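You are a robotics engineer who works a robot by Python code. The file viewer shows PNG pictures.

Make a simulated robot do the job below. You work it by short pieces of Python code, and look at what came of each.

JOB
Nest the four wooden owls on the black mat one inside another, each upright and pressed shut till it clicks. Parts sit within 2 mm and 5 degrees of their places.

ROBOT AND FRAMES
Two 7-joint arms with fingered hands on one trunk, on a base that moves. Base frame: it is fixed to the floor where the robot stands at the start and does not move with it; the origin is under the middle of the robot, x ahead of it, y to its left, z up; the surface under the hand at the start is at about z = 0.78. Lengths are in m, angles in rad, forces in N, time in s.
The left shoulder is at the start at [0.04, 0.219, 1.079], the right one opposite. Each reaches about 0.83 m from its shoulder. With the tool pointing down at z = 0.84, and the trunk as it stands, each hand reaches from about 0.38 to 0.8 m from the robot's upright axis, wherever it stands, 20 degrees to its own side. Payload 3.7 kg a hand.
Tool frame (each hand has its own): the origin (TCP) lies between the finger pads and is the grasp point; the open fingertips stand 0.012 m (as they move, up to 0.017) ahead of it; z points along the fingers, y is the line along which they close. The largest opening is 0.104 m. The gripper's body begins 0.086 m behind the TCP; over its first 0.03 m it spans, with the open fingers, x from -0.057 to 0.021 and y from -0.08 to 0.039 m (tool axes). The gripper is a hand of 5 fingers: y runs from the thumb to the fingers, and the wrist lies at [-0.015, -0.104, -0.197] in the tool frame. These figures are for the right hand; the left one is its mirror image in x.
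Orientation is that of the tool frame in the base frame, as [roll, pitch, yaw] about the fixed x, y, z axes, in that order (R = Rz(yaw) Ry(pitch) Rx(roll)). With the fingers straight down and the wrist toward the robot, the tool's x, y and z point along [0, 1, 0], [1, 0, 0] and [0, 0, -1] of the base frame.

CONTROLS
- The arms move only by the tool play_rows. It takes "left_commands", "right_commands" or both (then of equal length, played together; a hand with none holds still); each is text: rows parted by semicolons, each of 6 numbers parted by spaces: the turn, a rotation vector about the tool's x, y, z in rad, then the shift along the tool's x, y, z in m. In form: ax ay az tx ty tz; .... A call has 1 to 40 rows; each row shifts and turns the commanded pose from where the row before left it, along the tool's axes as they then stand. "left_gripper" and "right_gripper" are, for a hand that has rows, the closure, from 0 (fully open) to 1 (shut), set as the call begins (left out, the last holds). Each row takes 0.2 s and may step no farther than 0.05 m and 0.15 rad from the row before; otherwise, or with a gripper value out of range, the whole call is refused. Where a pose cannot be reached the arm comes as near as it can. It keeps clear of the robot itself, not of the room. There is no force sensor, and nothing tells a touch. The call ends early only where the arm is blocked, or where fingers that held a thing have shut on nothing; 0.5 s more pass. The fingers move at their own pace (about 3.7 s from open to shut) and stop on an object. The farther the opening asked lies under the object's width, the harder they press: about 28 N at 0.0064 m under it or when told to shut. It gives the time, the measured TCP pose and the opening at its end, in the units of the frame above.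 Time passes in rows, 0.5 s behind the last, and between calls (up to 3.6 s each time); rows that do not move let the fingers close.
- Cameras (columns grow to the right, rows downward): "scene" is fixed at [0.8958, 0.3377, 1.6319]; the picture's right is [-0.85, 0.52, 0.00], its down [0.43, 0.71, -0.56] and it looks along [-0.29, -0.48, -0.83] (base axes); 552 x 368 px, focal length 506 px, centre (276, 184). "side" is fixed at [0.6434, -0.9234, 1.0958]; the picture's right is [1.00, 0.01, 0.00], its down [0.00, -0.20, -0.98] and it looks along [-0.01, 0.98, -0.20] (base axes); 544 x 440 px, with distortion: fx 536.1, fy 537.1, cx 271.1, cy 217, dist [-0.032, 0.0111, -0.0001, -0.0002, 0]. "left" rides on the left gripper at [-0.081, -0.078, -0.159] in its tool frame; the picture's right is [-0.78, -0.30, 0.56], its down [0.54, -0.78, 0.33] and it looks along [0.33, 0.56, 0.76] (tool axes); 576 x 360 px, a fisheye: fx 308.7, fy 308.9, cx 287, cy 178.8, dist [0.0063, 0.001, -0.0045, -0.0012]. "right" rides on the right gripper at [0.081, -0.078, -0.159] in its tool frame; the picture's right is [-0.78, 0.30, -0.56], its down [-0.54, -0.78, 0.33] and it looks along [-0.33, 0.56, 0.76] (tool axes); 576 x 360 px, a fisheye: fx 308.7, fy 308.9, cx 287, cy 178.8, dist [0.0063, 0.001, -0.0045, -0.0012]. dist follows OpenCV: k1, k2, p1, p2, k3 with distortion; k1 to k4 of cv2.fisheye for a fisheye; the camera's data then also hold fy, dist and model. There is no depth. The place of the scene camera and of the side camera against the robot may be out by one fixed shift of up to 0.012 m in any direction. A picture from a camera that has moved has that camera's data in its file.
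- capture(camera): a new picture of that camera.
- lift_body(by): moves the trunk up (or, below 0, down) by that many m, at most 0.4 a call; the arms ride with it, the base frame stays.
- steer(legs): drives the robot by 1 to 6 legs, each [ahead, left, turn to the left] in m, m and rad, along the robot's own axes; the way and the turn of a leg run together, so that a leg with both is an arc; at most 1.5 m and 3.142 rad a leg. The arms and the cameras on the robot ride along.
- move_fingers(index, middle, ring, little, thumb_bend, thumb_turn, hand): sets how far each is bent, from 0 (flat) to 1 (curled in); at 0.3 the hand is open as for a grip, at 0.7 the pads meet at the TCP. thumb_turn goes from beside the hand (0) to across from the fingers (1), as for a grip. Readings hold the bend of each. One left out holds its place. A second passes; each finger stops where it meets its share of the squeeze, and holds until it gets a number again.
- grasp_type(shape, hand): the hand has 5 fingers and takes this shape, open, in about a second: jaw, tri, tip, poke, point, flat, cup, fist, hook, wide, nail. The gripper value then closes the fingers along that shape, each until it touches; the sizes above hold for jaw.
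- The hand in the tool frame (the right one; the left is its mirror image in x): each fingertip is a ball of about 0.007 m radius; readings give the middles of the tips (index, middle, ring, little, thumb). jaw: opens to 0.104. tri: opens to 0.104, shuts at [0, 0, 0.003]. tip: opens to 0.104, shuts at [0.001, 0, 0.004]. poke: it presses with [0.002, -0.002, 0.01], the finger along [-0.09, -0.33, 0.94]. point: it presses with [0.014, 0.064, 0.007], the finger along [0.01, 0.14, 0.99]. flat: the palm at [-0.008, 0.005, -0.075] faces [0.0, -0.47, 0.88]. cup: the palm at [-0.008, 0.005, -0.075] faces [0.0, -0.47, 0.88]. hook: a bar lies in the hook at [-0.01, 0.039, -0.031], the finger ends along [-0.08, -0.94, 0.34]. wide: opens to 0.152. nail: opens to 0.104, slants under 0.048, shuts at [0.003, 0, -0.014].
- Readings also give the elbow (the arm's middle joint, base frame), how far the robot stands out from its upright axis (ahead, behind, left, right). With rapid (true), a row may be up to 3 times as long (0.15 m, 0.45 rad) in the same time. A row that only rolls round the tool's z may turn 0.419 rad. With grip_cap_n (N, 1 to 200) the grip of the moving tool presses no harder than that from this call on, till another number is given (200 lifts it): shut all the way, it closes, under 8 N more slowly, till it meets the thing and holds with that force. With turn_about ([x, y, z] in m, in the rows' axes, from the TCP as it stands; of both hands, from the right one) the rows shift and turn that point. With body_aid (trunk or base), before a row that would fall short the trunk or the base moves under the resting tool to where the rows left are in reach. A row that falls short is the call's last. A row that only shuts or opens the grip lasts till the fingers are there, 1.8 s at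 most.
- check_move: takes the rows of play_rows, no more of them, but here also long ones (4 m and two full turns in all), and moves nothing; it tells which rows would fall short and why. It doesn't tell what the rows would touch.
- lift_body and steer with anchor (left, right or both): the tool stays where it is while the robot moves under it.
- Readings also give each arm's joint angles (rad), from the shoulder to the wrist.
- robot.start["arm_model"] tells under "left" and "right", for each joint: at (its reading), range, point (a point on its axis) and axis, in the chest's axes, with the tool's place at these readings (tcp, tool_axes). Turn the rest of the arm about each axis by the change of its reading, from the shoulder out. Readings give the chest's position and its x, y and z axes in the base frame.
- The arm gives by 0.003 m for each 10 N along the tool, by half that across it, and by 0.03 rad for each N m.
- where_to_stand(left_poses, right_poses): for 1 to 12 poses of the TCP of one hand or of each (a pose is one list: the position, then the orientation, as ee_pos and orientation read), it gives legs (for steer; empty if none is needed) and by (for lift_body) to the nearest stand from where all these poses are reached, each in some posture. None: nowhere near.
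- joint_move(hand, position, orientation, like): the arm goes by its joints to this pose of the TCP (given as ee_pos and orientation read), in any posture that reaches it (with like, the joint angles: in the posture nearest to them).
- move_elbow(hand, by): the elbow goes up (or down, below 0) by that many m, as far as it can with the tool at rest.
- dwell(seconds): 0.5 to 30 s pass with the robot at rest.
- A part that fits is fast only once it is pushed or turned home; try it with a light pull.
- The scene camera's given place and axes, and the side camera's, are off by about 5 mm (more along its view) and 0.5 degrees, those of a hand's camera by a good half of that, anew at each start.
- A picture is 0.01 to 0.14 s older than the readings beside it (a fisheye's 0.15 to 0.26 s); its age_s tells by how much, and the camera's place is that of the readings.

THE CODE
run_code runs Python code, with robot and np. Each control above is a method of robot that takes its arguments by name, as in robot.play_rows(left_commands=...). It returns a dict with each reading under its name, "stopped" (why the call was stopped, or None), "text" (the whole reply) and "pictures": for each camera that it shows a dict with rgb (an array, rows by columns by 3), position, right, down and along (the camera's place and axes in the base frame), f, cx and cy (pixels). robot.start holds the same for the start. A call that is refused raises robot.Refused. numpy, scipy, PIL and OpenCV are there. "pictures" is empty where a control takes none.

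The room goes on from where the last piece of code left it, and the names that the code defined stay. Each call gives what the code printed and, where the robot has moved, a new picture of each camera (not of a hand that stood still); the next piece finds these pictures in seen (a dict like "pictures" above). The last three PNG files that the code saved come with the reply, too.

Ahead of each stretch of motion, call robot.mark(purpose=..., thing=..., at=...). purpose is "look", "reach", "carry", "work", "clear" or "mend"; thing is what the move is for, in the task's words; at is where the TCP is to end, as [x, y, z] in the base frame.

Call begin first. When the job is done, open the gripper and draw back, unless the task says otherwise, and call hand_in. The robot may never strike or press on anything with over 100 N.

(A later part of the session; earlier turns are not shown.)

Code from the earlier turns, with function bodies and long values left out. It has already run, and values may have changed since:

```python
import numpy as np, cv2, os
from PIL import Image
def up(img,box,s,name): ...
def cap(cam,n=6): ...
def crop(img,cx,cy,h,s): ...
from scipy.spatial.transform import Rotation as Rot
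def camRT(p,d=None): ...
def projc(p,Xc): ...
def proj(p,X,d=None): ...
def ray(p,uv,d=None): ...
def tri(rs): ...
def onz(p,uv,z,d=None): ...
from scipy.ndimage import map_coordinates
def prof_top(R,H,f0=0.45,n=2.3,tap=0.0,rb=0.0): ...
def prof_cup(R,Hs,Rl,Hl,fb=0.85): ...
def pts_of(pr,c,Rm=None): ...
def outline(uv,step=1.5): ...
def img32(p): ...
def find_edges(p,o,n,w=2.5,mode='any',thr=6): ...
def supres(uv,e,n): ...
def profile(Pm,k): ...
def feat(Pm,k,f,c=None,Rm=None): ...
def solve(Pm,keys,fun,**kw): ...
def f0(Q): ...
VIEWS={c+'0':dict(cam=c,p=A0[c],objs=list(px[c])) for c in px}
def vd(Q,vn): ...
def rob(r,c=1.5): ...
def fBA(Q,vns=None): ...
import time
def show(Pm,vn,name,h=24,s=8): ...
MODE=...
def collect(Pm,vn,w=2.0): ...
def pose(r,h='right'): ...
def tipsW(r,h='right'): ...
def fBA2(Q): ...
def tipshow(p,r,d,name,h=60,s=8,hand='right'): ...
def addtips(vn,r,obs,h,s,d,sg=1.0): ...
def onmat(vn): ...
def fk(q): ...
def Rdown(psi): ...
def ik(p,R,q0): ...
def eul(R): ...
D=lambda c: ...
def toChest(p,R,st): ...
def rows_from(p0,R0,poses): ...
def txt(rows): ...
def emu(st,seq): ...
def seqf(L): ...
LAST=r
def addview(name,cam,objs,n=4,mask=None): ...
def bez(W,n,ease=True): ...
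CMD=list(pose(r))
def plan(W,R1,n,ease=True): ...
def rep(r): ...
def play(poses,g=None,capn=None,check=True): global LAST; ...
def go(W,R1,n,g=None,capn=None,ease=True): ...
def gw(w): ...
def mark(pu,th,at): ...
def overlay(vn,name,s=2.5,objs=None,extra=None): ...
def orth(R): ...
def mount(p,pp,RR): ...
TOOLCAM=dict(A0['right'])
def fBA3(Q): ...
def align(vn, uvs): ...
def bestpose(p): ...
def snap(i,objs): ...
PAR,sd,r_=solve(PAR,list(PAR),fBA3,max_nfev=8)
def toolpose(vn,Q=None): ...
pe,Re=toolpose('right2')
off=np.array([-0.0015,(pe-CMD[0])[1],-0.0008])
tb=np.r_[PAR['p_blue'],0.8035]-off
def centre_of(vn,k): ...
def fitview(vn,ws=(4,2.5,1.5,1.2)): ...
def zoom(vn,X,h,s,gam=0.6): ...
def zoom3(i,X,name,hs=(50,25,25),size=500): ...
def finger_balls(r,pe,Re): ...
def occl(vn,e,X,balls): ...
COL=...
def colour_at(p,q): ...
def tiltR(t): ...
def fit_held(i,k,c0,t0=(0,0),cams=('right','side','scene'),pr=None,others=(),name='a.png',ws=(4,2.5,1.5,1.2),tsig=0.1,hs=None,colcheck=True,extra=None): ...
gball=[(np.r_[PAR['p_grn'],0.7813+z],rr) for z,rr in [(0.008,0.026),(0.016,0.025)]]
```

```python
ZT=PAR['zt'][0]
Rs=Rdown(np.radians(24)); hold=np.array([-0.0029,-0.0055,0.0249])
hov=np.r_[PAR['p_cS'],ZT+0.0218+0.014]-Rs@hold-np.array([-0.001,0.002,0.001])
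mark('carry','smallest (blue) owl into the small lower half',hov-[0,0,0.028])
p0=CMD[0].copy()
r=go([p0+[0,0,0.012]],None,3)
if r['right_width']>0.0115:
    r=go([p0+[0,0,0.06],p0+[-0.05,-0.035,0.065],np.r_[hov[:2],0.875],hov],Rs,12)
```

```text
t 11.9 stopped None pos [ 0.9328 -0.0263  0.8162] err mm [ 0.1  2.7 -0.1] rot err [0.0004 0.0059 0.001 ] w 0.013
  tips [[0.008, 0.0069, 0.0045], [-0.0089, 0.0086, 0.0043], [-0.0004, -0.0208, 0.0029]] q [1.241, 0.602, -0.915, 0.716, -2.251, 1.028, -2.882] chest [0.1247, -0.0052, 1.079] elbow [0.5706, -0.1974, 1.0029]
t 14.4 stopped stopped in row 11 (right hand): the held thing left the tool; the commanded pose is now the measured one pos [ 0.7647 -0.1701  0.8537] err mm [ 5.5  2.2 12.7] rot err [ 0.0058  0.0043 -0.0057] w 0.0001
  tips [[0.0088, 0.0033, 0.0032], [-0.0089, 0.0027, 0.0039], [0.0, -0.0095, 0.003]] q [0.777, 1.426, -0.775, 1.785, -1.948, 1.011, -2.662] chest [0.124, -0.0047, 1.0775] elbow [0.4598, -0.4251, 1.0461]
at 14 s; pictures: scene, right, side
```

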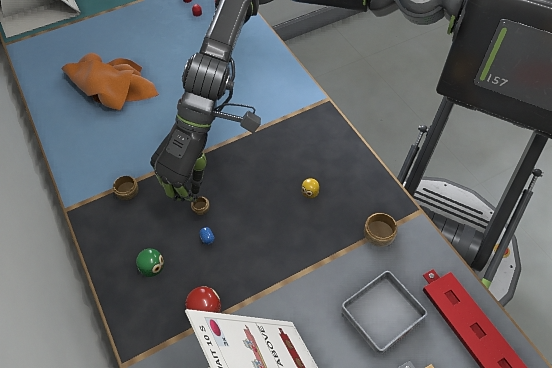

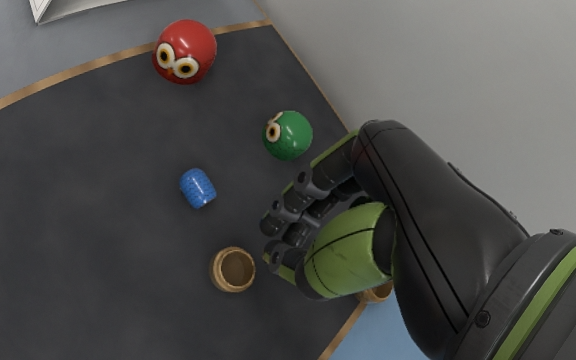

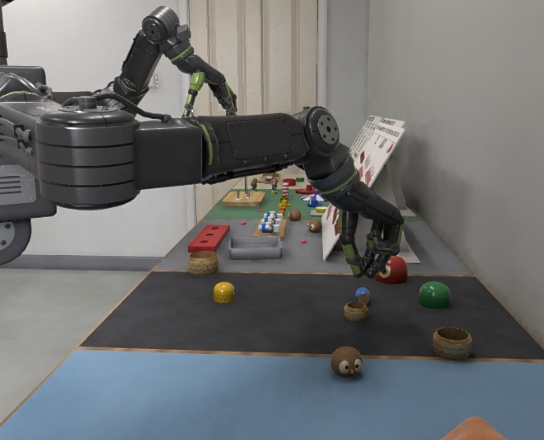

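```python
print(r['text'])
CMD=list(pose(LAST))
snap(4,['red','grn'])
fitview('right4')
overlay('right4','a.png')
Xb,e_=tri([ray(VIEWS['right4']['p'],(198,188),vd(PAR,'right4')),ray(VIEWS['scene4']['p'],(207,236),D('scene')),ray(VIEWS['side4']['p'],(362.5,295.5),D('side'))]); print(Xb,e_)
zoom3(4,Xb,'b.png',hs=(32,16,16))
print(np.abs(seen['scene']['rgb'].astype(float)-VIEWS['scene4']['p']['f32'])[220:250,190:225].max())
```

```text
time_s: 14.4
left_ee_pos: [0.4757, 0.3472, 1.0693]
left_orientation: [-3.14, -0.002, 2.073]
left_width: 0.104
left_shape: jaw
left_bend: [0.3, 0.3, 0.3, 0.3, 0.3, 0.97]
left_fingertips: [[-0.0054, 0.0571, 0.0031], [0.011, 0.0593, 0.004], [0.028, 0.0603, -0.0005], [0.043, 0.0573, -0.0193], [-0.0003, -0.0599, 0.0014]]
left_joint angles: [1.573, 0.585, -0.904, 1.899, 1.126, -1.963, 1.042]
left_elbow: [0.211, 0.4815, 1.0911]
right_ee_pos: [0.7647, -0.1701, 0.8537]
right_orientation: [-3.14, -0.007, 1.984]
right_width: 0.0001
right_shape: tri
right_bend: [0.71, 0.71, 0.95, 0.96, 0.68, 1.0]
right_fingertips: [[0.0088, 0.0033, 0.0032], [-0.0089, 0.0027, 0.0039], [-0.025, -0.0076, -0.0542], [-0.0367, -0.0082, -0.0623], [0.0, -0.0095, 0.003]]
right_joint angles: [0.777, 1.426, -0.775, 1.785, -1.948, 1.011, -2.662]
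right_elbow: [0.4598, -0.4251, 1.0461]
right joints allow a turn about the tool's z of: [5.934, -0.175]
trunk travel left (down, up): [-0.316, 0.156]
robot x, y, heading: [0.1233, -0.0052, 0.503]
stands out: [0.555, 0.391, 0.455, 0.596]
chest position: [0.124, -0.0047, 1.0775]
chest axes: [[0.8759, 0.4825, -0.0011], [-0.4825, 0.8759, 0.0014], [0.0017, -0.0006, 1.0]]
stopped in row 11 (right hand): the held thing left the tool; the commanded pose is now the measured one
  ee-cmd [0. 0. 0.] cam-cmd [-0.2  1.1  0.8] rot ee [0. 0. 0.] rot cam [-0.0034 -0.001  -0.0004]
right4 tool [ 0.7657 -0.1698  0.8551] minus cmd mm [1.  0.3 1.4] [-0.0025 -0.0031  0.0022]
[ 0.7708 -0.1114  0.791 ] [np.float64(0.0018487234756056467), np.float64(0.001086335702801176), np.float64(0.0015841526338334973)]
54.5
at 15 s; pictures: a.png, b.png
```

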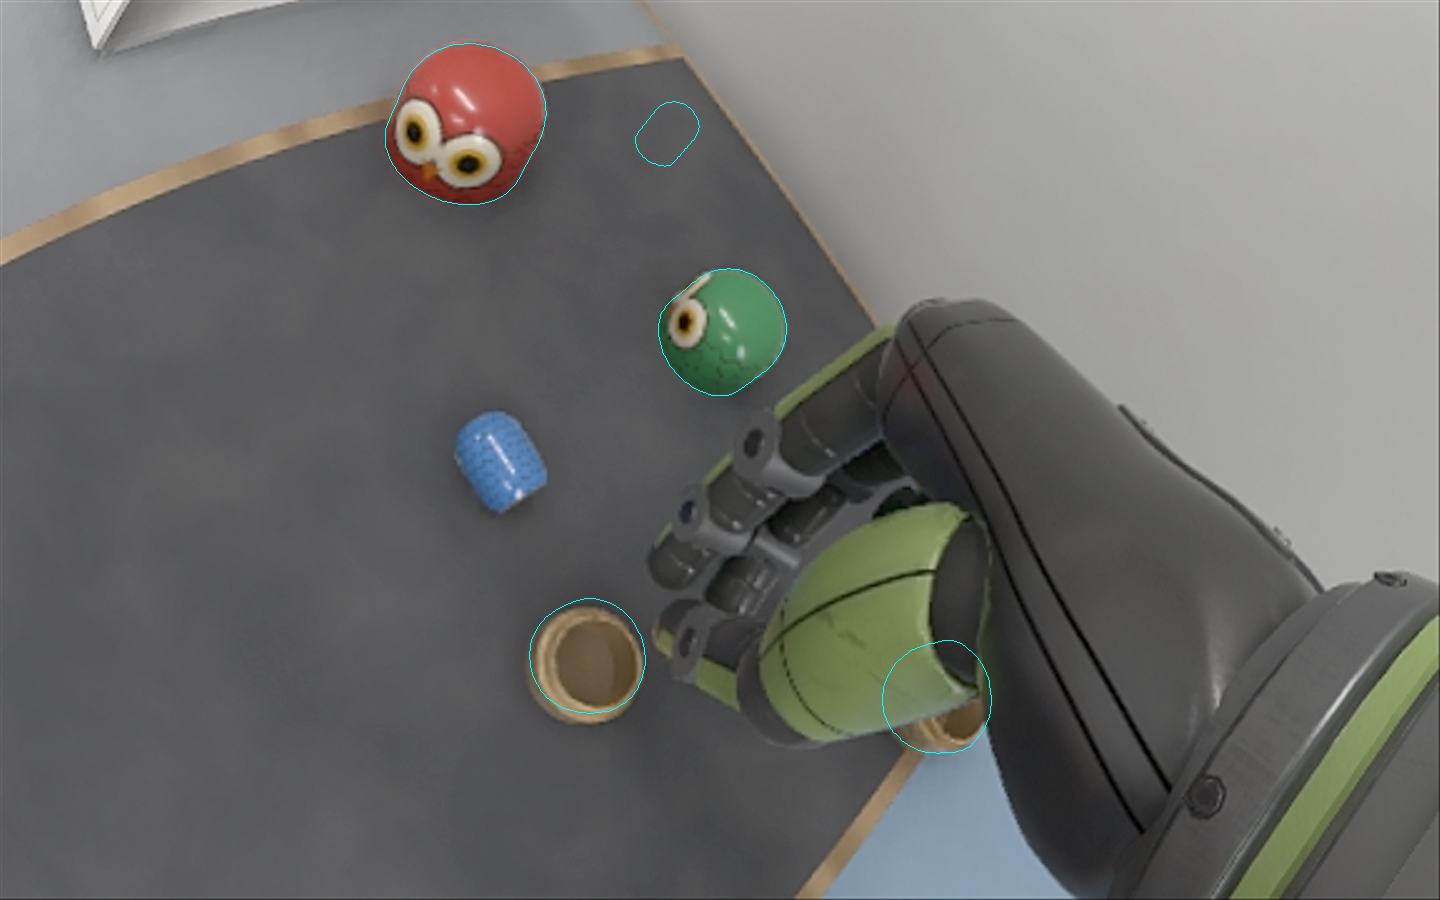

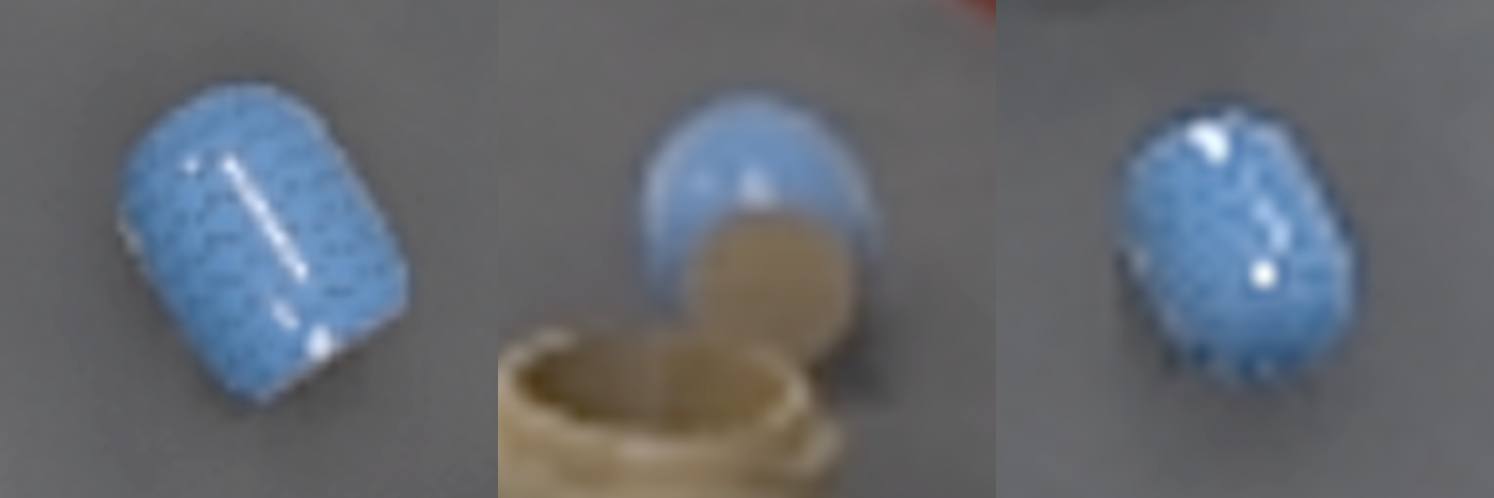

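```python
def base(k): return k.split('@')[0]
def prof_blue(R,H,f0,rb,hb,n):
    up_=prof_top(R,H,f0,n)[2:]
    u=np.linspace(0,1,6)
    return np.vstack([np.c_[R-(R-rb)*(1-u)**2.2,hb*u],up_])
if len(PAR['s_blue'])==3: PAR['s_blue']=np.r_[0.0111,0.0276,0.58,0.008,0.007]
def profile(Pm,k):
    k=base(k); s=Pm['s_'+k]
    if k=='ball':
        t=np.linspace(-np.pi/2,np.pi/2,31); return np.c_[s[0]*np.cos(t),s[0]*(1+np.sin(t))]
    if k=='blue': return prof_blue(*s,Pm['dome'][1])
    if k[0]=='c': return prof_cup(*s[:4],Pm['fb'][0])
    return prof_top(s[0],s[1],*Pm['dome'])
def lyingR(a): return Rot.from_euler('z',a).as_matrix()@Rot.from_euler('y',np.pi/2).as_matrix()
def feat(Pm,k,f,c=None,Rm=None):
    if k=='blue@L':
        q=Pm['p_'+k]; return pts_of(profile(Pm,k),np.r_[q[:2],Pm['zt'][0]+Pm['s_blue'][0]],lyingR(q[2]))
    if c is None: c=np.r_[Pm['p_'+k],Pm['zt']]
    if f=='sil': return pts_of(profile(Pm,k),c,Rm)
    s=Pm['s_'+base(k)]
    if f=='rim': return pts_of([(s[4],s[3])],c,Rm)
PAR['p_blue@L']=np.array([0.7705,-0.125,np.radians(88)]); MODE['blue@L']='any'
PAR['p_cS@2']=PAR['p_cS']+[-0.0018,-0.002]; MODE['cS@2']='down'
VIEWS['right4']['objs']=['red','grn','blue@L','cS@2']; VIEWS['side4']['objs']=['blue@L','cS@2']; VIEWS['scene4']['objs']=['blue@L']
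VIEWS['side4']['mask']=lambda k,e:(e[:,1]<297) if k[0]=='b' else ((e[:,1]>304.5)|(e[:,0]<356))
for w in (3,2,1.3):
    for vn in ['right4','side4','scene4','right2']: collect(PAR,vn,w)
    PAR=solve(PAR,['p_blue@L','p_cS@2'],lambda Q:fBA(Q,['right4','side4','scene4']),max_nfev=8)[0]
def fBA4(Q): return np.r_[fBA3(Q),(Q['s_blue'][3]-0.008)/0.0005]
t=time.time(); PAR,sd,r_=solve(PAR,list(PAR),fBA4,max_nfev=8); print(time.time()-t)
for k in sd: print(k,PAR[k],sd[k])
show(PAR,'right4','a.png',36,5.3); show(PAR,'side4','b.png',20,9); show(PAR,'scene4','c.png',20,9)
qL=PAR['p_blue@L']; ax=np.array([np.cos(qL[2]),np.sin(qL[2]),0]); ZT=PAR['zt'][0]
def Rlean(psi,al): return Rot.from_euler('z',psi).as_matrix()@Rot.from_euler('x',-al).as_matrix()@Rdown(0)
gc=np.r_[qL[:2],ZT+0.011]+ax*0.013
for al in (35,40,45):
  for ps2 in (0,20,40):
    Rg=Rlean(qL[2]-np.pi/2,np.radians(al)); Rp=Rlean(np.radians(ps2),np.radians(al-90))
    pc=np.r_[PAR['p_cS@2'],ZT+0.03]
    print(al,ps2,robot.check_move(right_commands=txt(rows_from(*CMD,[(gc+[0,0,0.04],Rg),(gc,Rg),(gc+[0,0,0.04],Rg),(pc+[0,0,0.03],Rp),(pc,Rp)])))['text'])
```

```text
4.231110095977783
zt [0.7811] [0.0008]
dome [0.5071 2.2469 0.0281] [0.0344 0.1594 0.0055]
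fb [0.7518] [0.014]
s_blue [0.0113 0.0281 0.6663 0.0087 0.0079] [0.0001 0.0003 0.0324 0.0003 0.0011]
s_yel [0.0174 0.0287] [0.0001 0.0006]
s_grn [0.0231 0.0354] [0.0001 0.0005]
s_red [0.0291 0.0428] [0.0001 0.0006]
s_cS [0.0173 0.0175 0.0146 0.0217 0.0132] [0.0001 0.0003 0.0002 0.0002 0.0001]
s_cM [0.0232 0.0238 0.0203 0.0281 0.0189] [0.0001 0.0003 0.0002 0.0002 0.0001]
s_cL [0.0292 0.03   0.0259 0.0343 0.0247] [0.0002 0.0005 0.0002 0.0005 0.0002]
s_ball [0.0179] [0.0001]
p_blue [ 0.9315 -0.028 ] [0.0007 0.0007]
p_yel [ 0.5485 -0.0977] [0.0007 0.0009]
p_grn [ 0.8845 -0.1177] [0.0007 0.0007]
p_red [0.8397 0.0052] [0.0006 0.0006]
p_cS [ 0.7547 -0.1754] [0.0006 0.0008]
p_cM [ 0.8587 -0.2906] [0.0009 0.0009]
p_cL [0.493 0.053] [0.0007 0.0009]
p_ball [ 0.7183 -0.3436] [0.0009 0.0011]
d_scene [ 0.0103 -0.0014  0.0119  0.0038  0.0114  0.0016] [0.0025 0.0028 0.0019 0.0026 0.0023 0.0018]
d_side [-0.0134 -0.006   0.0051  0.0003 -0.0027  0.0013] [0.0011 0.0023 0.001  0.0022 0.0012 0.0023]
d_right [ 0.0005 -0.0041 -0.0005  0.0012  0.0022  0.0042] [0.0021 0.002  0.0023 0.0006 0.0006 0.0007]
d_left [-0.0015  0.0056 -0.0124 -0.0054 -0.0016  0.0014] [0.0025 0.002  0.0024 0.0014 0.0015 0.0014]
b_scene [ 0.0334 -0.0925] [0.0502 0.0736]
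b_side [-0.0063 -0.1103] [0.0522 0.0679]
b_right [ 0.0829 -0.0302] [0.0535 0.0771]
b_left [ 0.0657 -0.0724] [0.0505 0.0789]
e_right1 [-0.0013  0.0008  0.0007  0.0002 -0.     -0.0004] [0.0015 0.0014 0.0016 0.0005 0.0005 0.0005]
e_right0 [-0.0054  0.0016 -0.0017  0.0034 -0.0045 -0.0005] [0.0023 0.0025 0.0018 0.0014 0.0011 0.0009]
e_right2 [ 0.0008 -0.0016  0.0001 -0.0005  0.0005  0.0003] [0.0018 0.0017 0.0018 0.0005 0.0005 0.0005]
e_right3 [ 0.0006 -0.0008  0.0008 -0.0005 -0.0004 -0.    ] [0.0019 0.0019 0.002  0.0005 0.0005 0.0005]
e_right4 [ 0.0022  0.0009 -0.0015  0.0011 -0.0001  0.0004] [0.0017 0.0016 0.0015 0.0006 0.0006 0.0005]
p_blue@L [ 0.7716 -0.1244  1.5151] [0.0006 0.0007 0.0175]
p_cS@2 [ 0.752  -0.1769] [0.0006 0.0008]
35 0 right hand would fall short: row 5 (row 5: joint 3, 7 at its end (1 is at the shoulder); short by 0.033 m and 0.0 rad; another posture of the arm reaches the last pose; with body_aid the robot looks for a place from which the rows are in reach)
right fingertips at the last pose, as now bent (base frame): [[0.755, -0.167, 0.815], [0.755, -0.178, 0.801], [0.745, -0.235, 0.822], [0.744, -0.247, 0.817], [0.743, -0.173, 0.809]]
35 20 right hand would fall short: row 4, 5 (row 4: joint 7 at its end (1 is at the shoulder); short by 0.005 m and 0.105 rad; another posture of the arm reaches the last pose; with body_aid the robot looks for a place from which the rows are in reach)
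right fingertips at the last pose, as now bent (base frame): [[0.752, -0.167, 0.815], [0.755, -0.177, 0.801], [0.766, -0.234, 0.822], [0.769, -0.246, 0.817], [0.743, -0.177, 0.809]]
35 40 right hand would fall short: row 4, 5 (row 4: joint 7 at its end (1 is at the shoulder); short by 0.02 m and 0.506 rad; another posture of the arm reaches the last pose; with body_aid the robot looks for a place from which the rows are in reach)
right fingertips at the last pose, as now bent (base frame): [[0.749, -0.168, 0.815], [0.755, -0.175, 0.801], [0.785, -0.226, 0.822], [0.792, -0.236, 0.817], [0.743, -0.18, 0.809]]
40 0 right hand would fall short: row 5 (row 5: joint 3, 7 at its end (1 is at the shoulder); short by 0.01 m and 0.0 rad; another posture of the arm reaches the last pose; with body_aid the robot looks for a place from which the rows are in reach)
right fingertips at the last pose, as now bent (base frame): [[0.755, -0.167, 0.815], [0.755, -0.179, 0.801], [0.745, -0.234, 0.827], [0.744, -0.246, 0.823], [0.743, -0.174, 0.808]]
40 20 right hand would fall short: row 4, 5 (row 4: joint 7 at its end (1 is at the shoulder); short by 0.004 m and 0.087 rad; another posture of the arm reaches the last pose; with body_aid the robot looks for a place from which the rows are in reach)
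right fingertips at the last pose, as now bent (base frame): [[0.752, -0.166, 0.815], [0.756, -0.177, 0.801], [0.765, -0.233, 0.827], [0.769, -0.245, 0.823], [0.743, -0.177, 0.809]]
40 40 right hand would fall short: row 4, 5 (row 4: joint 7 at its end (1 is at the shoulder); short by 0.021 m and 0.506 rad; another posture of the arm reaches the last pose; with body_aid the robot looks for a place from which the rows are in reach)
right fingertips at the last pose, as now bent (base frame): [[0.748, -0.167, 0.815], [0.756, -0.176, 0.801], [0.784, -0.225, 0.827], [0.791, -0.235, 0.823], [0.744, -0.18, 0.809]]
45 0 every row is in reach
right fingertips at the last pose, as now bent (base frame): [[0.755, -0.167, 0.814], [0.755, -0.179, 0.801], [0.745, -0.232, 0.832], [0.744, -0.245, 0.829], [0.743, -0.174, 0.808]]
45 20 right hand would fall short: row 5 (row 5: joint 7 at its end (1 is at the shoulder); short by 0.023 m and 0.035 rad; another posture of the arm reaches the last pose; with body_aid the robot looks for a place from which the rows are in reach)
right fingertips at the last pose, as now bent (base frame): [[0.752, -0.166, 0.814], [0.756, -0.178, 0.801], [0.765, -0.231, 0.832], [0.768, -0.244, 0.829], [0.743, -0.177, 0.808]]
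45 40 right hand would fall short: row 4, 5 (row 4: joint 7 at its end (1 is at the shoulder); short by 0.019 m and 0.454 rad; another posture of the arm reaches the last pose; with body_aid the robot looks for a place from which the rows are in reach)
right fingertips at the last pose, as now bent (base frame): [[0.748, -0.167, 0.814], [0.756, -0.177, 0.801], [0.783, -0.224, 0.832], [0.79, -0.234, 0.829], [0.744, -0.18, 0.808]]
at 15 s; pictures: scene, side, a.png, b.png, c.png
```

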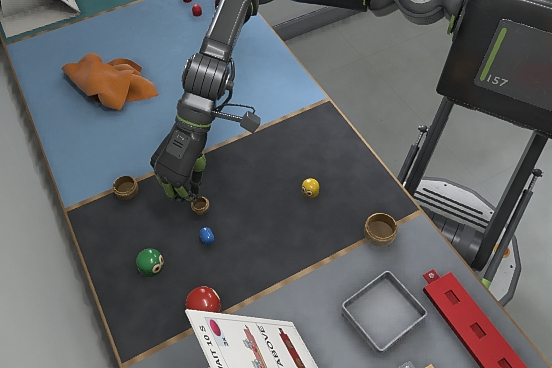

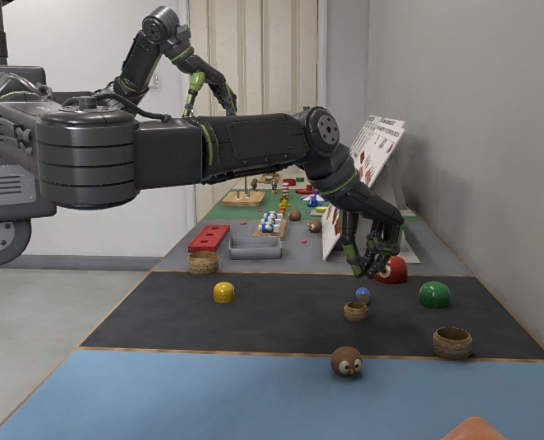

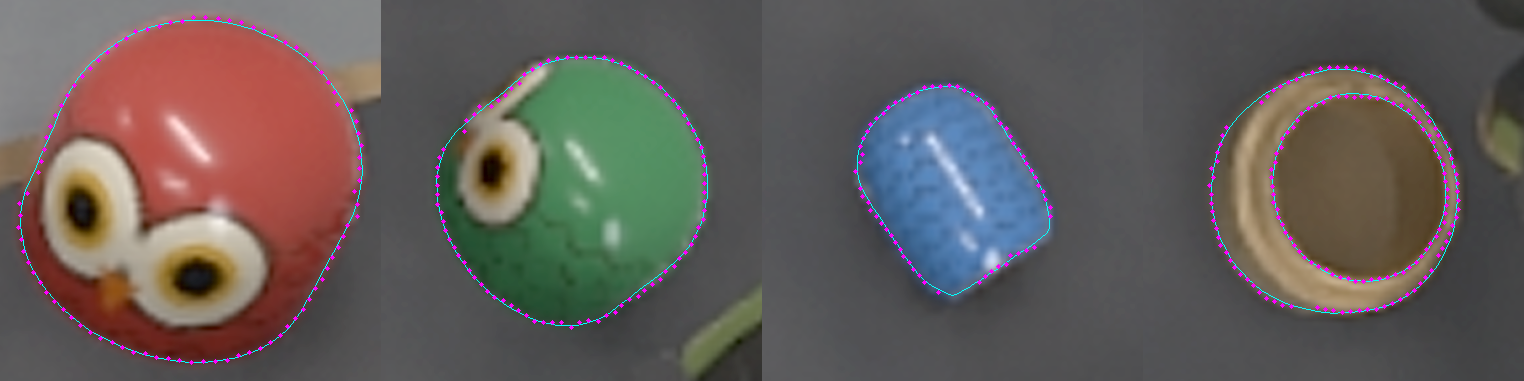

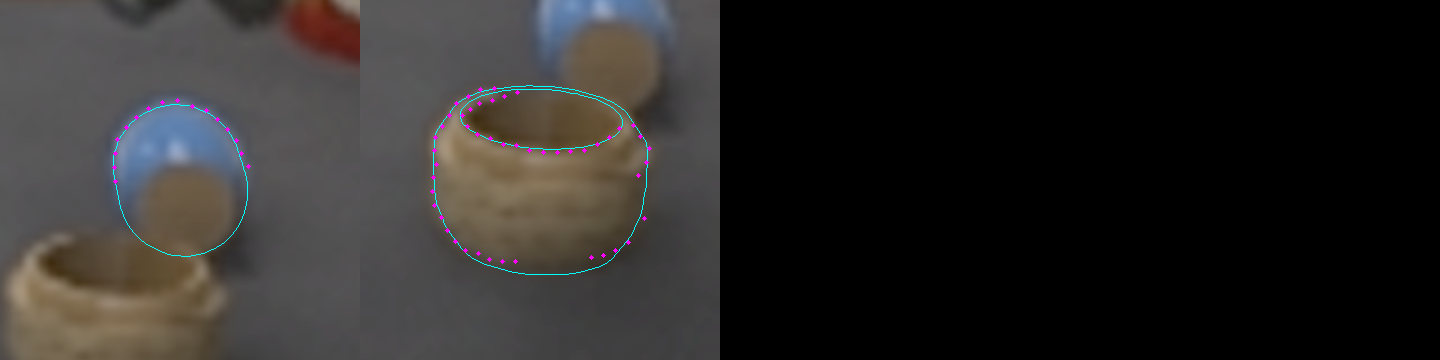

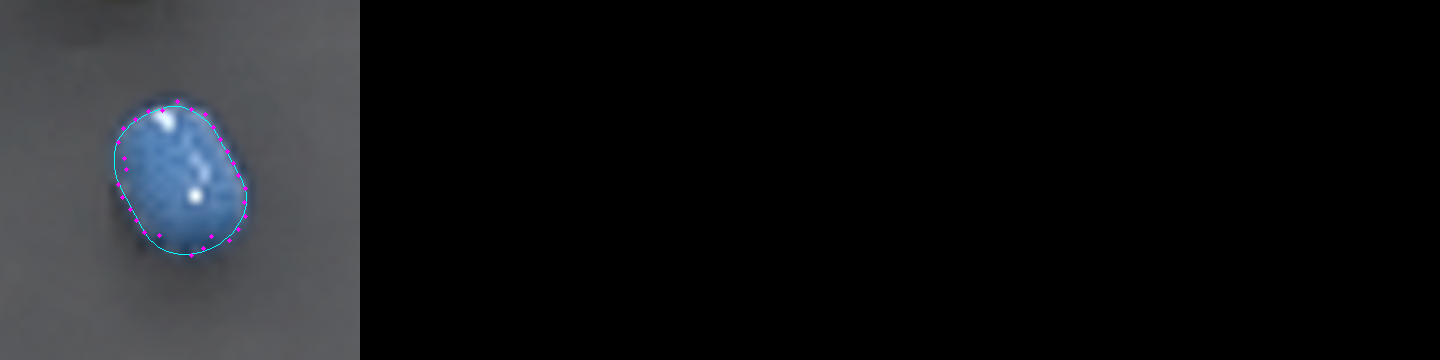

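```python
Rg=Rlean(qL[2]-np.pi/2,np.radians(45))
def ikw(p,R,q0):
    C=np.array(LAST['chest axes']).T; c=np.array(LAST['chest position'])
    q,e=ik(C.T@(p-c),C.T@R,q0); pts=fk(q)[2]@C.T+c
    return q,e,pts
q=np.array(LAST['right_joint angles'])
q,e,pts=ikw(gc,Rg,q); print(q,e,pts[3],pts[5])
for ps2 in (0,-10,-20):
    Rp=Rlean(np.radians(ps2),np.radians(-45)); q2,e,pts=ikw(pc,Rp,q); print(ps2,q2,e,pts[3],pts[5])
    print(robot.check_move(right_commands=txt(rows_from(*CMD,[(gc+[0,0,0.04],Rg),(gc,Rg),(gc+[0,0,0.04],Rg),(pc+[0,0,0.02],Rp),(pc-[0,0,0.015],Rp)])))['text'].split('\n')[0])
mark('mend','smallest (blue) owl, lying on the mat',gc-Rg@[0.001,0,0.0035])
r=robot.grasp_type(shape='tip',hand='right'); LAST=r; rep(r); print(r['right_fingertips'])
hov=gc-Rg@[0.001,-0.001,0.0035]+[0,0,0.018]
r=go([np.r_[hov[:2],0.845],hov],Rg,11,g=gw(0.036))
print(r['right_fingertips'])
```

```text
[ 1.5383  0.7121 -1.973   1.4744 -2.3704  1.7044 -1.9646] 8.781894905060317e-05 [ 0.5763 -0.2259  1.0619] [0.6752 0.0231 0.9422]
0 [ 1.5744  1.622  -2.0302  1.6899 -0.8967  0.2078 -2.9308] 0.0012588918042956776 [ 0.4173 -0.4555  1.0687] [ 0.6475 -0.3269  0.94  ]
every row is in reach
-10 [ 1.3895  1.6469 -1.8658  1.8182 -2.3004  0.1718 -1.4334] 0.0003705621501485241 [ 0.4106 -0.4592  1.0728] [ 0.6231 -0.3065  0.94  ]
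every row is in reach
-20 [ 1.5255  1.6526 -2.0037  1.9274 -2.8124  0.3884 -0.8376] 0.0006817452306043151 [ 0.4086 -0.4602  1.0695] [ 0.6025 -0.2821  0.94  ]
every row is in reach
t 15.4 stopped None pos [ 0.7651 -0.1702  0.854 ] err mm [ 0.4 -0.1  0.3] rot err [-0.0004  0.0009 -0.001 ] w 0.0981
  tips [[0.0028, 0.0563, 0.0031], [-0.0096, -0.0045, -0.0458], [0.0001, -0.0561, 0.0022]] q [0.778, 1.426, -0.775, 1.782, -1.946, 1.014, -2.663] chest [0.1242, -0.0045, 1.0775] elbow [0.4598, -0.4251, 1.0461]
[[0.0028, 0.0563, 0.0031], [-0.0096, -0.0045, -0.0458], [-0.025, -0.0076, -0.0542], [-0.0367, -0.0082, -0.0623], [0.0001, -0.0561, 0.0022]]
t 18.7 stopped None pos [ 0.7727 -0.1096  0.811 ] err mm [-0.7  0.1 -2.3] rot err [0.0004 0.0004 0.0035] w 0.0333
  tips [[0.0001, 0.0252, 0.0044], [-0.0094, -0.0039, -0.047], [0.0001, -0.0261, 0.0033]] q [1.227, 0.763, -1.426, 1.511, -2.693, 1.895, -2.218] chest [0.1251, -0.003, 1.0788] elbow [0.5628, -0.2453, 0.9999]
[[0.0001, 0.0252, 0.0044], [-0.0094, -0.0039, -0.047], [-0.025, -0.0076, -0.0542], [-0.0367, -0.0082, -0.0623], [0.0001, -0.0261, 0.0033]]
at 19 s; pictures: scene, right, side
```

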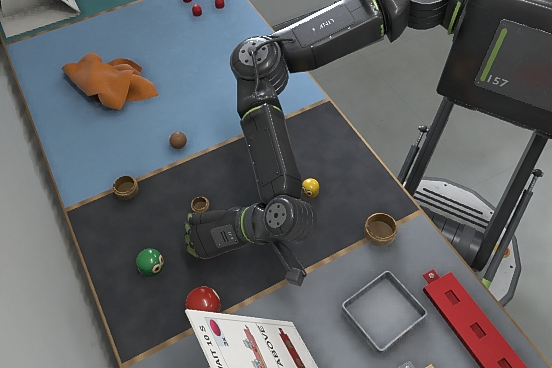

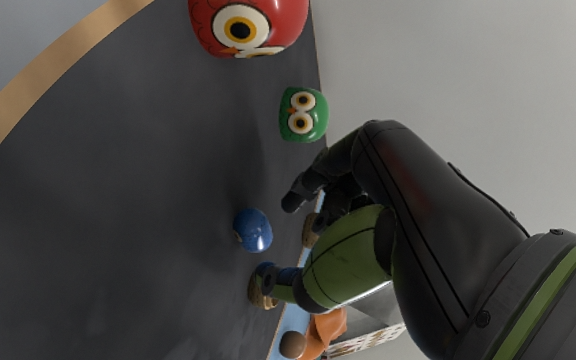

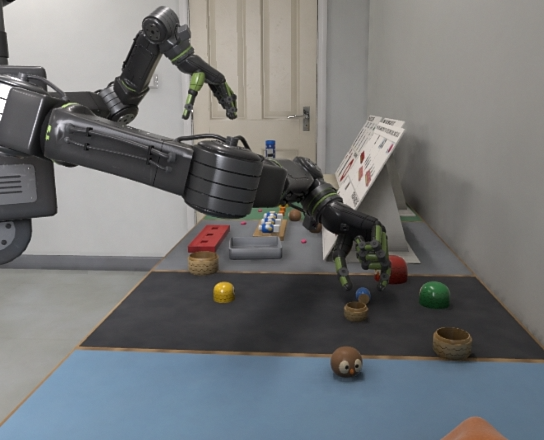

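```python
snap(5,['red','grn','blue@L','ball'])
fitview('right5')
t=time.time(); PAR,sd,r_=solve(PAR,list(PAR),fBA4,max_nfev=8)
collect(PAR,'right5',1.3); PAR,sd,r_=solve(PAR,list(PAR),fBA4,max_nfev=8)
for k in ['zt','dome','s_blue','s_yel','s_grn','s_red','p_blue@L','p_cS@2','d_right','d_side','e_right5']: print(k,PAR[k],sd[k])
pe,Re=toolpose('right5'); print(pe,(pe-CMD[0])*1e3)
show(PAR,'right5','a.png',64,3)
def tipzoom(i,X,name,hs=(60,28,28),size=520,marks=()):
    pe,Re=toolpose('right%s'%i); T=np.array(VIEWS['right%s'%i]['r']['right_fingertips'])[[0,1,4]]@Re.T+pe; out=[]
    for c,h in zip(('right','side','scene'),hs):
        vn='%s%s'%(c,i); s=size/2/h; im,cc=zoom(vn,X,h,s); p=VIEWS[vn]['p']; R,t=camRT(p,vd(PAR,vn))
        for Y in T:
            q=proj(p,Y,vd(PAR,vn))[0]; cv2.circle(im,tuple(int(a) for a in np.round((q-cc+h)*s)),int(0.007/np.linalg.norm(Y-t)*p['f']*s),(0,255,255),1)
        for Y in marks:
            q=proj(p,Y,vd(PAR,vn))[0]; cv2.circle(im,tuple(int(a) for a in np.round((q-cc+h)*s)),3,(255,0,255),-1)
        out.append(im[:size-2,:size-2])
    Image.fromarray(np.hstack(out)).save(name); return T
T=tipzoom(5,pe-[0,0,0.008],'b.png',hs=(60,28),size=760); print(T)
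im=VIEWS['right5']['p']['rgb']; c=cv2.resize(im[0:150,180:340],None,fx=7,fy=7,interpolation=cv2.INTER_CUBIC); Image.fromarray(np.rot90((255*(c/255.)**0.7).astype(np.uint8))).save('c.png')
```

```text
ee-cmd [-0.7  0.1 -2.3] cam-cmd [-1.   0.7 -2.6] rot ee [0.0004 0.0004 0.0035] rot cam [-0.0003 -0.0004  0.0016]
right5 tool [ 0.773 -0.109  0.813] minus cmd mm [-0.4  0.7 -0.4] [-0.0063 -0.001   0.0023]
zt [0.7813] [0.0007]
dome [0.4762 2.248  0.0255] [0.0294 0.1136 0.0044]
s_blue [0.0114 0.0282 0.6461 0.0087 0.0072] [0.0001 0.0003 0.0252 0.0003 0.0009]
s_yel [0.0174 0.0287] [0.0001 0.0005]
s_grn [0.0232 0.0353] [0.0001 0.0004]
s_red [0.0291 0.0433] [0.0001 0.0004]
p_blue@L [ 0.7716 -0.1249  1.5113] [0.0006 0.0006 0.0129]
p_cS@2 [ 0.7523 -0.1775] [0.0006 0.0007]
d_right [ 0.0003 -0.0031 -0.0022  0.0013  0.0022  0.004 ] [0.0019 0.0016 0.0016 0.0005 0.0005 0.0006]
d_side [-0.0118 -0.0073  0.0047  0.0016 -0.0013  0.    ] [0.0011 0.002  0.0009 0.0019 0.0011 0.0021]
e_right5 [-0.0006  0.0037 -0.0013  0.0014 -0.0002 -0.0006] [0.0015 0.0015 0.0014 0.0005 0.0005 0.0005]
[ 0.7729 -0.1092  0.8131] [-0.4722  0.5191 -0.2353]
[[ 0.7979 -0.1136  0.8099]
 [ 0.7704 -0.0823  0.8529]
 [ 0.7467 -0.1101  0.8107]]
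at 19 s; pictures: a.png, b.png, c.png
```

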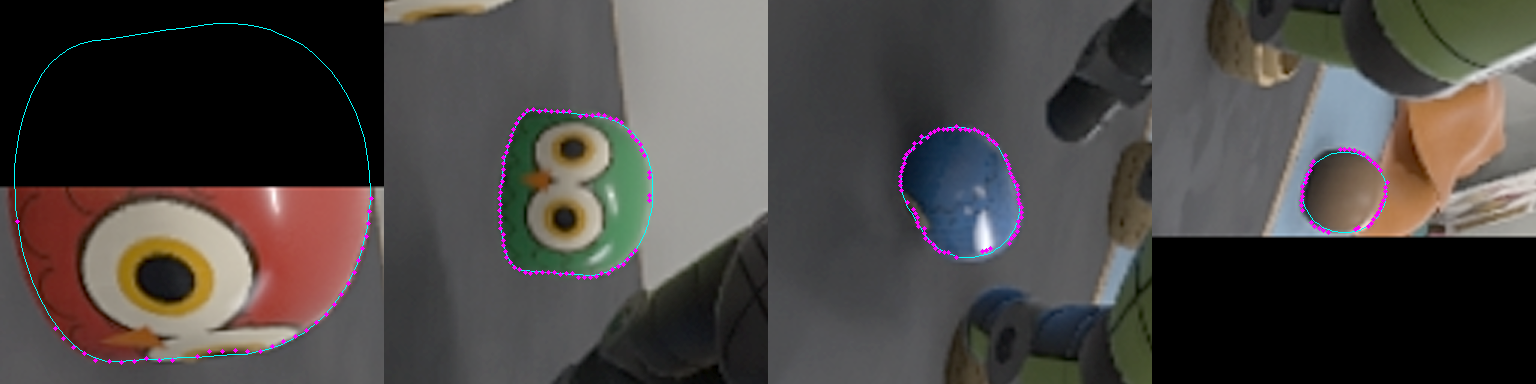

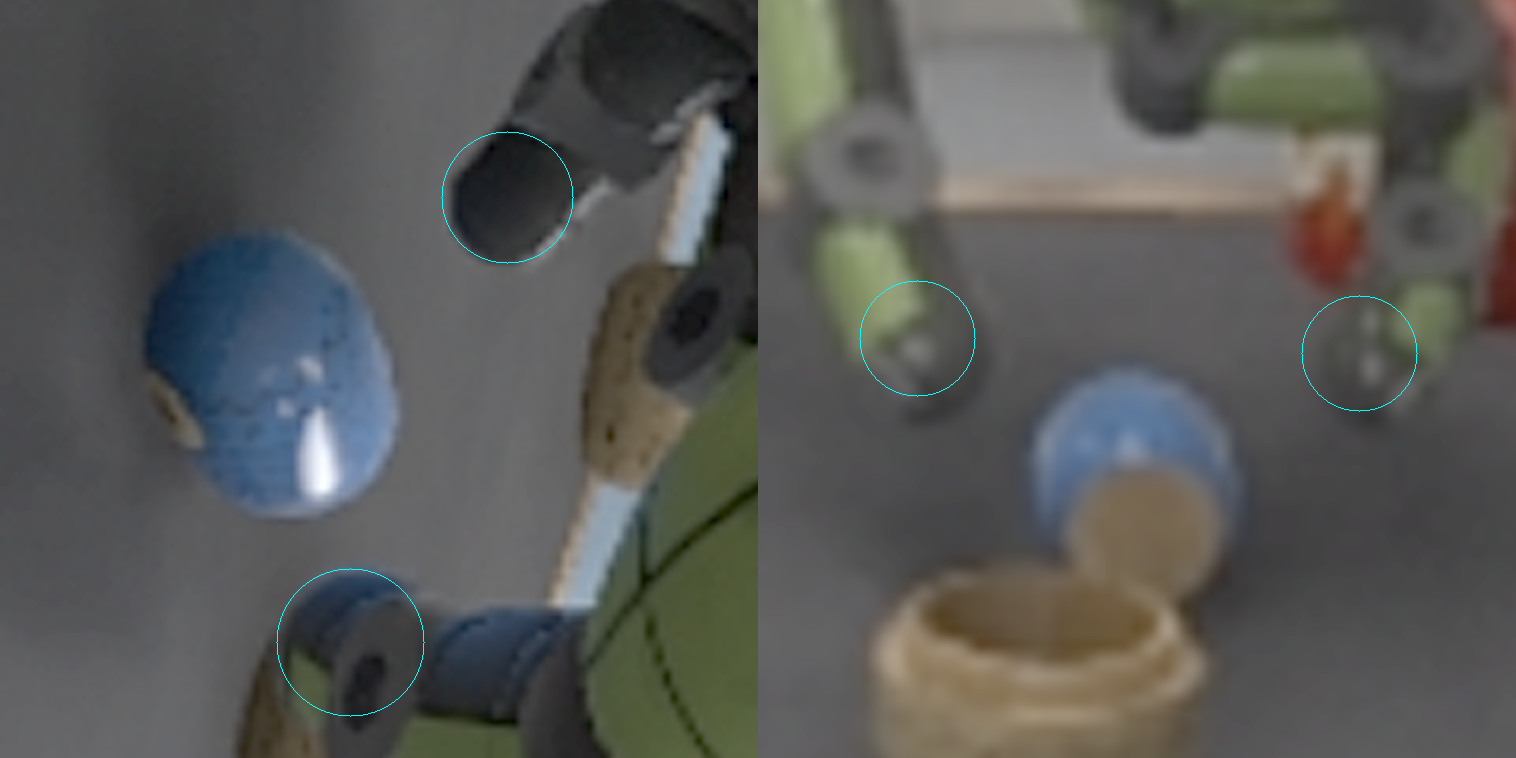

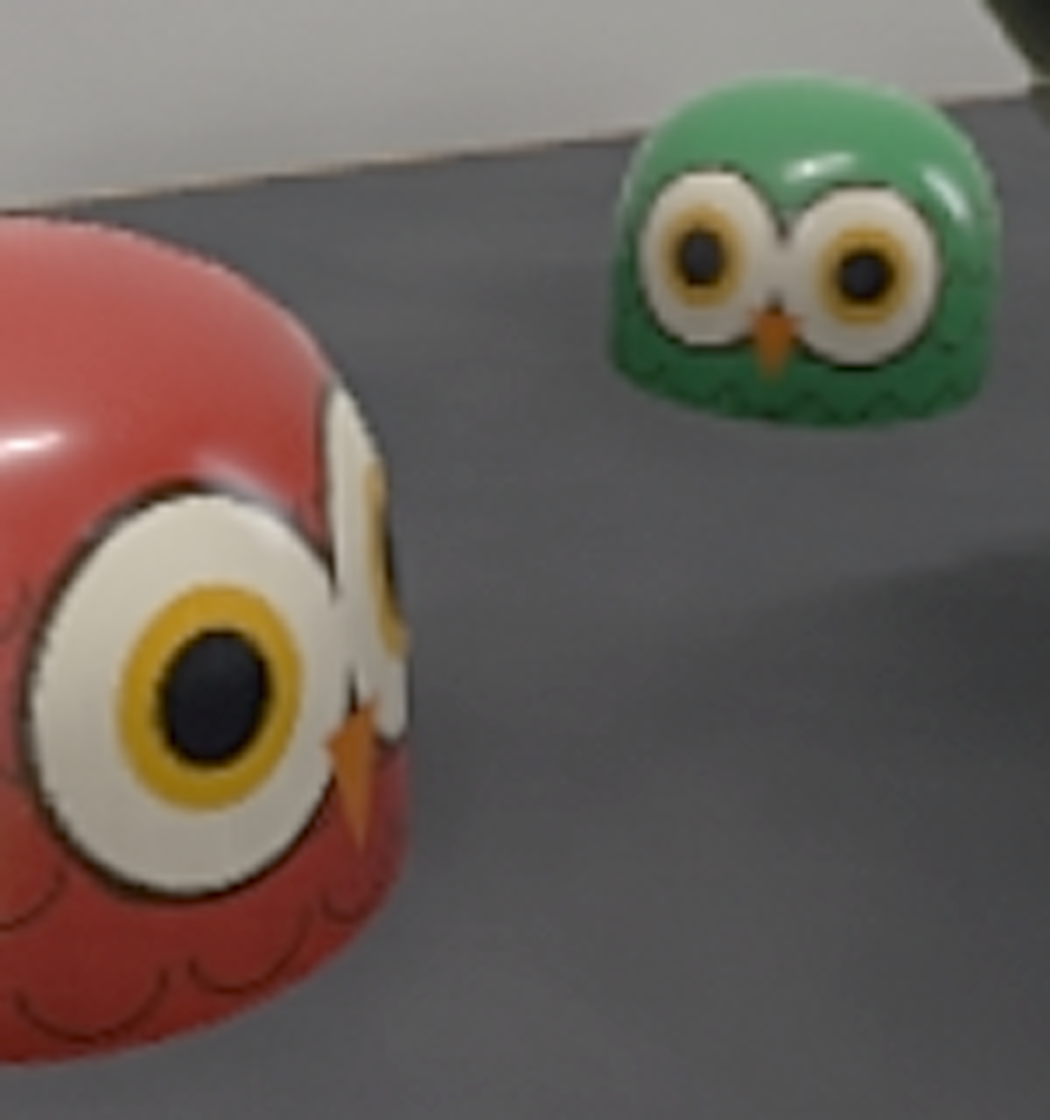

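```python
qL=PAR['p_blue@L']; ax=np.array([np.cos(qL[2]),np.sin(qL[2]),0]); ZT=PAR['zt'][0]
gc=np.r_[qL[:2],ZT+0.0108]+ax*0.0125
dl=gc-(T[0]+T[2])/2; print(dl)
r=go([CMD[0]+dl],None,5)
snap(6,['grn','blue@L'])
VIEWS['right6']['mask']=lambda k,e:occl('right6',e,gc,finger_balls(LAST,*toolpose('right6'))) if k[0]=='b' else np.ones(len(e),bool)
PAR['e_right6']=PAR['e_right5'].copy(); fitview('right6')
T=tipzoom(6,gc,'b.png',hs=(60,28),size=760,marks=[gc+[0,0,0.0006]+np.array([ax[1],-ax[0],0])*s for s in (-0.026,-0.0114,0,0.0114,0.026)]); print(T,(T[0]+T[2])/2-gc)
show(PAR,'right6','a.png',40,4)
```

```text
[ 0.     -0.0006 -0.0182]
t 20.2 stopped None pos [ 0.7741 -0.1109  0.7935] err mm [ 0.7 -0.6 -1.6] rot err [0.0004 0.0004 0.0035] w 0.0333
  tips [[0.0001, 0.0252, 0.0044], [-0.0094, -0.0039, -0.047], [0.0001, -0.0261, 0.0033]] q [1.314, 0.757, -1.609, 1.487, -2.592, 1.826, -2.117] chest [0.1252, -0.0045, 1.0759] elbow [0.5697, -0.2436, 1.0167]
  ee-cmd [ 0.7 -0.6 -1.6] cam-cmd [ 0.2 -0.  -1.5] rot ee [0.0004 0.0004 0.0035] rot cam [-0.0002  0.0001  0.0008]
right6 tool [ 0.774  -0.111   0.7938] minus cmd mm [ 0.5 -0.7 -1.3] [ 0.0004 -0.0002  0.0021]
[[ 0.799  -0.1154  0.7906]
 [ 0.7715 -0.0843  0.8337]
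 [ 0.7478 -0.1119  0.7914]] [ 0.001  -0.0012 -0.0011]
at 20 s; pictures: scene, right, side, b.png, a.png
```

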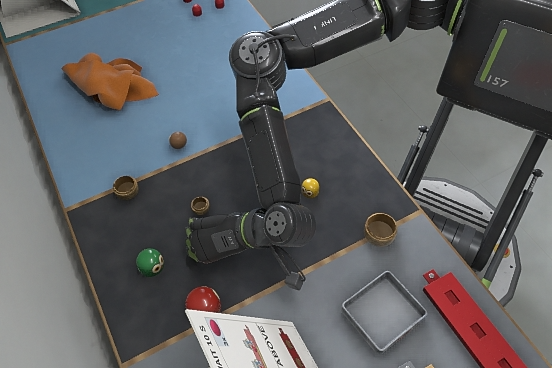

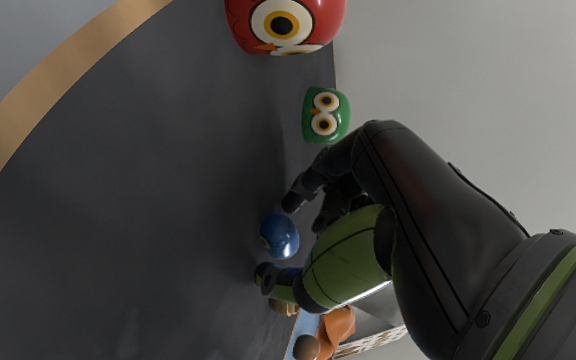

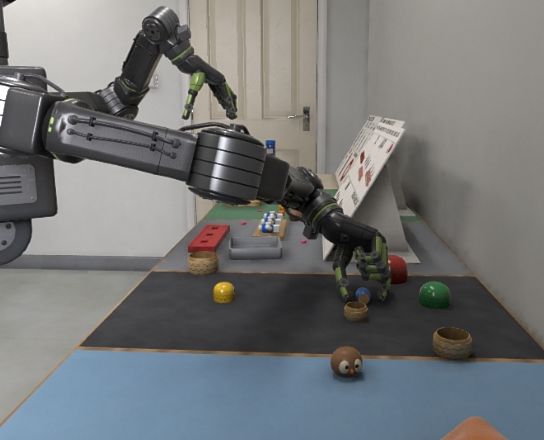

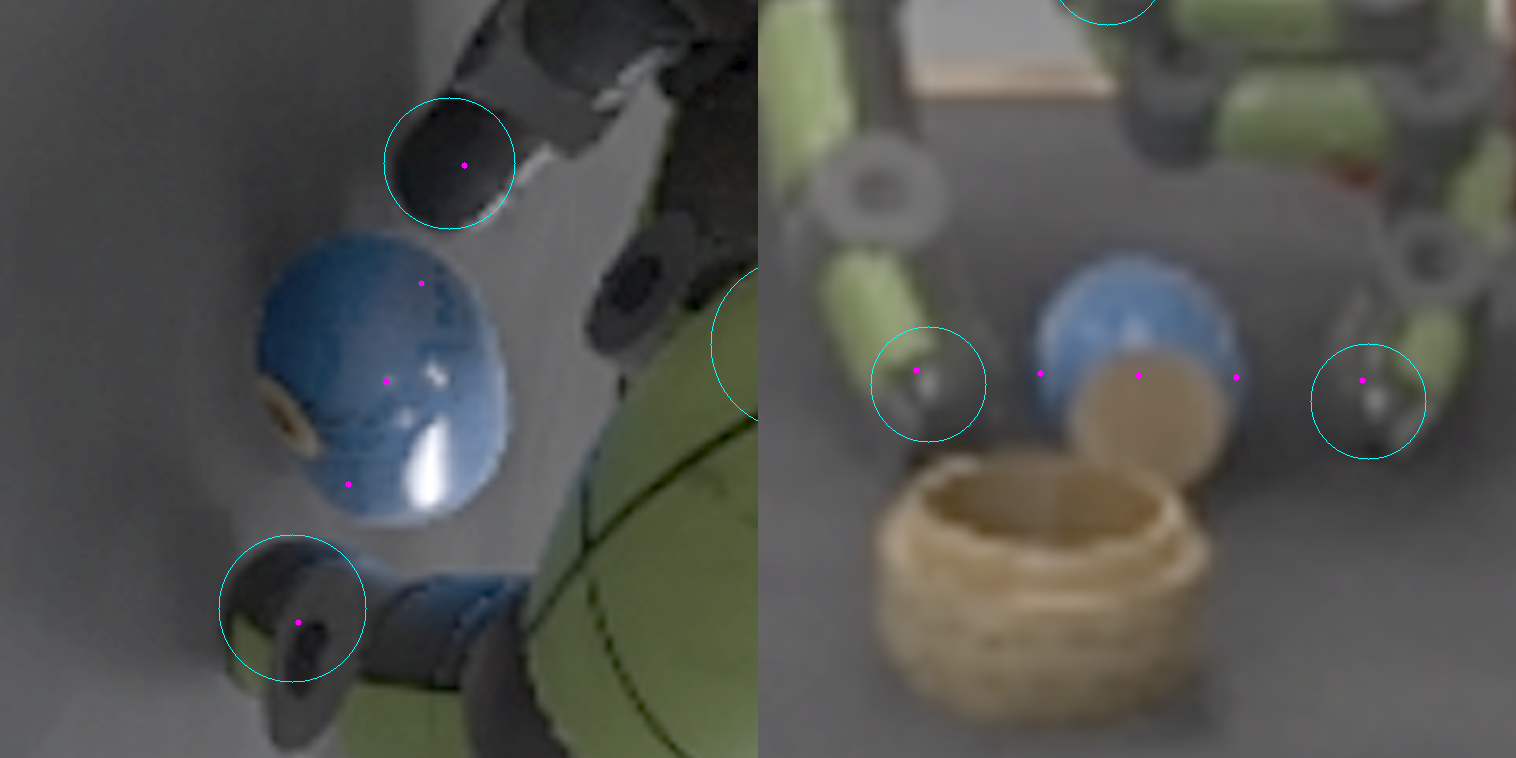

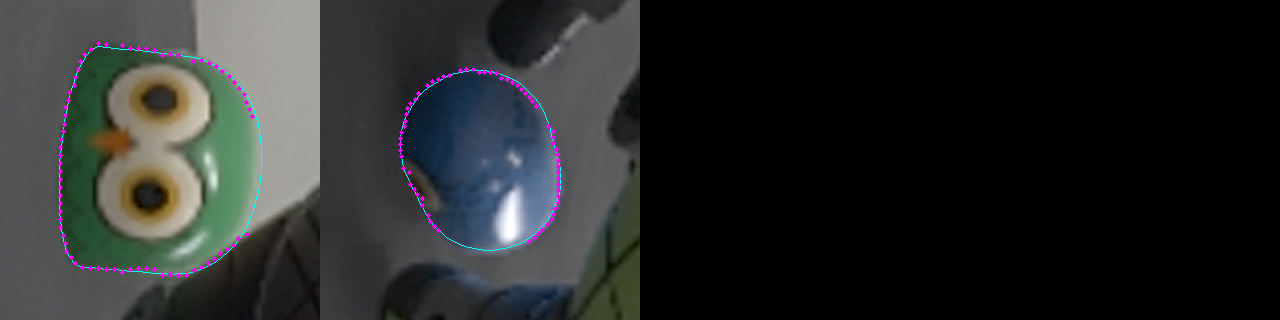

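```python
tgt=CMD[0]+[-0.0005,0.0008,0.0008]
r=play([(tgt,CMD[1])]*8,g=1.0,capn=5)
snap(7,['grn']); PAR['e_right7']=PAR['e_right6'].copy(); fitview('right7')
T=tipzoom(7,gc,'b.png',hs=(60,28),size=760,marks=[gc+[0,0,0.0006]+np.array([ax[1],-ax[0],0])*s for s in (-0.026,-0.0114,0,0.0114,0.026)]); print(T,(T[0]+T[2])/2-gc)
```

```text
t 21.8 stopped None pos [ 0.7729 -0.1078  0.7945] err mm [-0.   1.7 -1.4] rot err [0.0004 0.0004 0.0035] w 0.0121
  tips [[0.0011, 0.0149, 0.0055], [-0.009, -0.0028, -0.0544], [0.0003, -0.0178, 0.0046]] q [1.333, 0.754, -1.639, 1.489, -2.573, 1.822, -2.103] chest [0.1251, -0.0045, 1.0763] elbow [0.5715, -0.2371, 1.021]
  ee-cmd [-0.   1.7 -1.4] cam-cmd [ 1.5  1.1 -0.1] rot ee [0.0004 0.0004 0.0035] rot cam [-0.0024 -0.0016  0.0009]
right7 tool [ 0.7725 -0.1078  0.7959] minus cmd mm [-0.4  1.7 -0.1] [-0.0013 -0.001   0.0024]
[[ 0.7872 -0.1117  0.7912]
 [ 0.7714 -0.0756  0.8407]
 [ 0.7546 -0.1099  0.7924]] [-0.0015  0.0016 -0.0003]
at 22 s; pictures: scene, right, side, b.png
```

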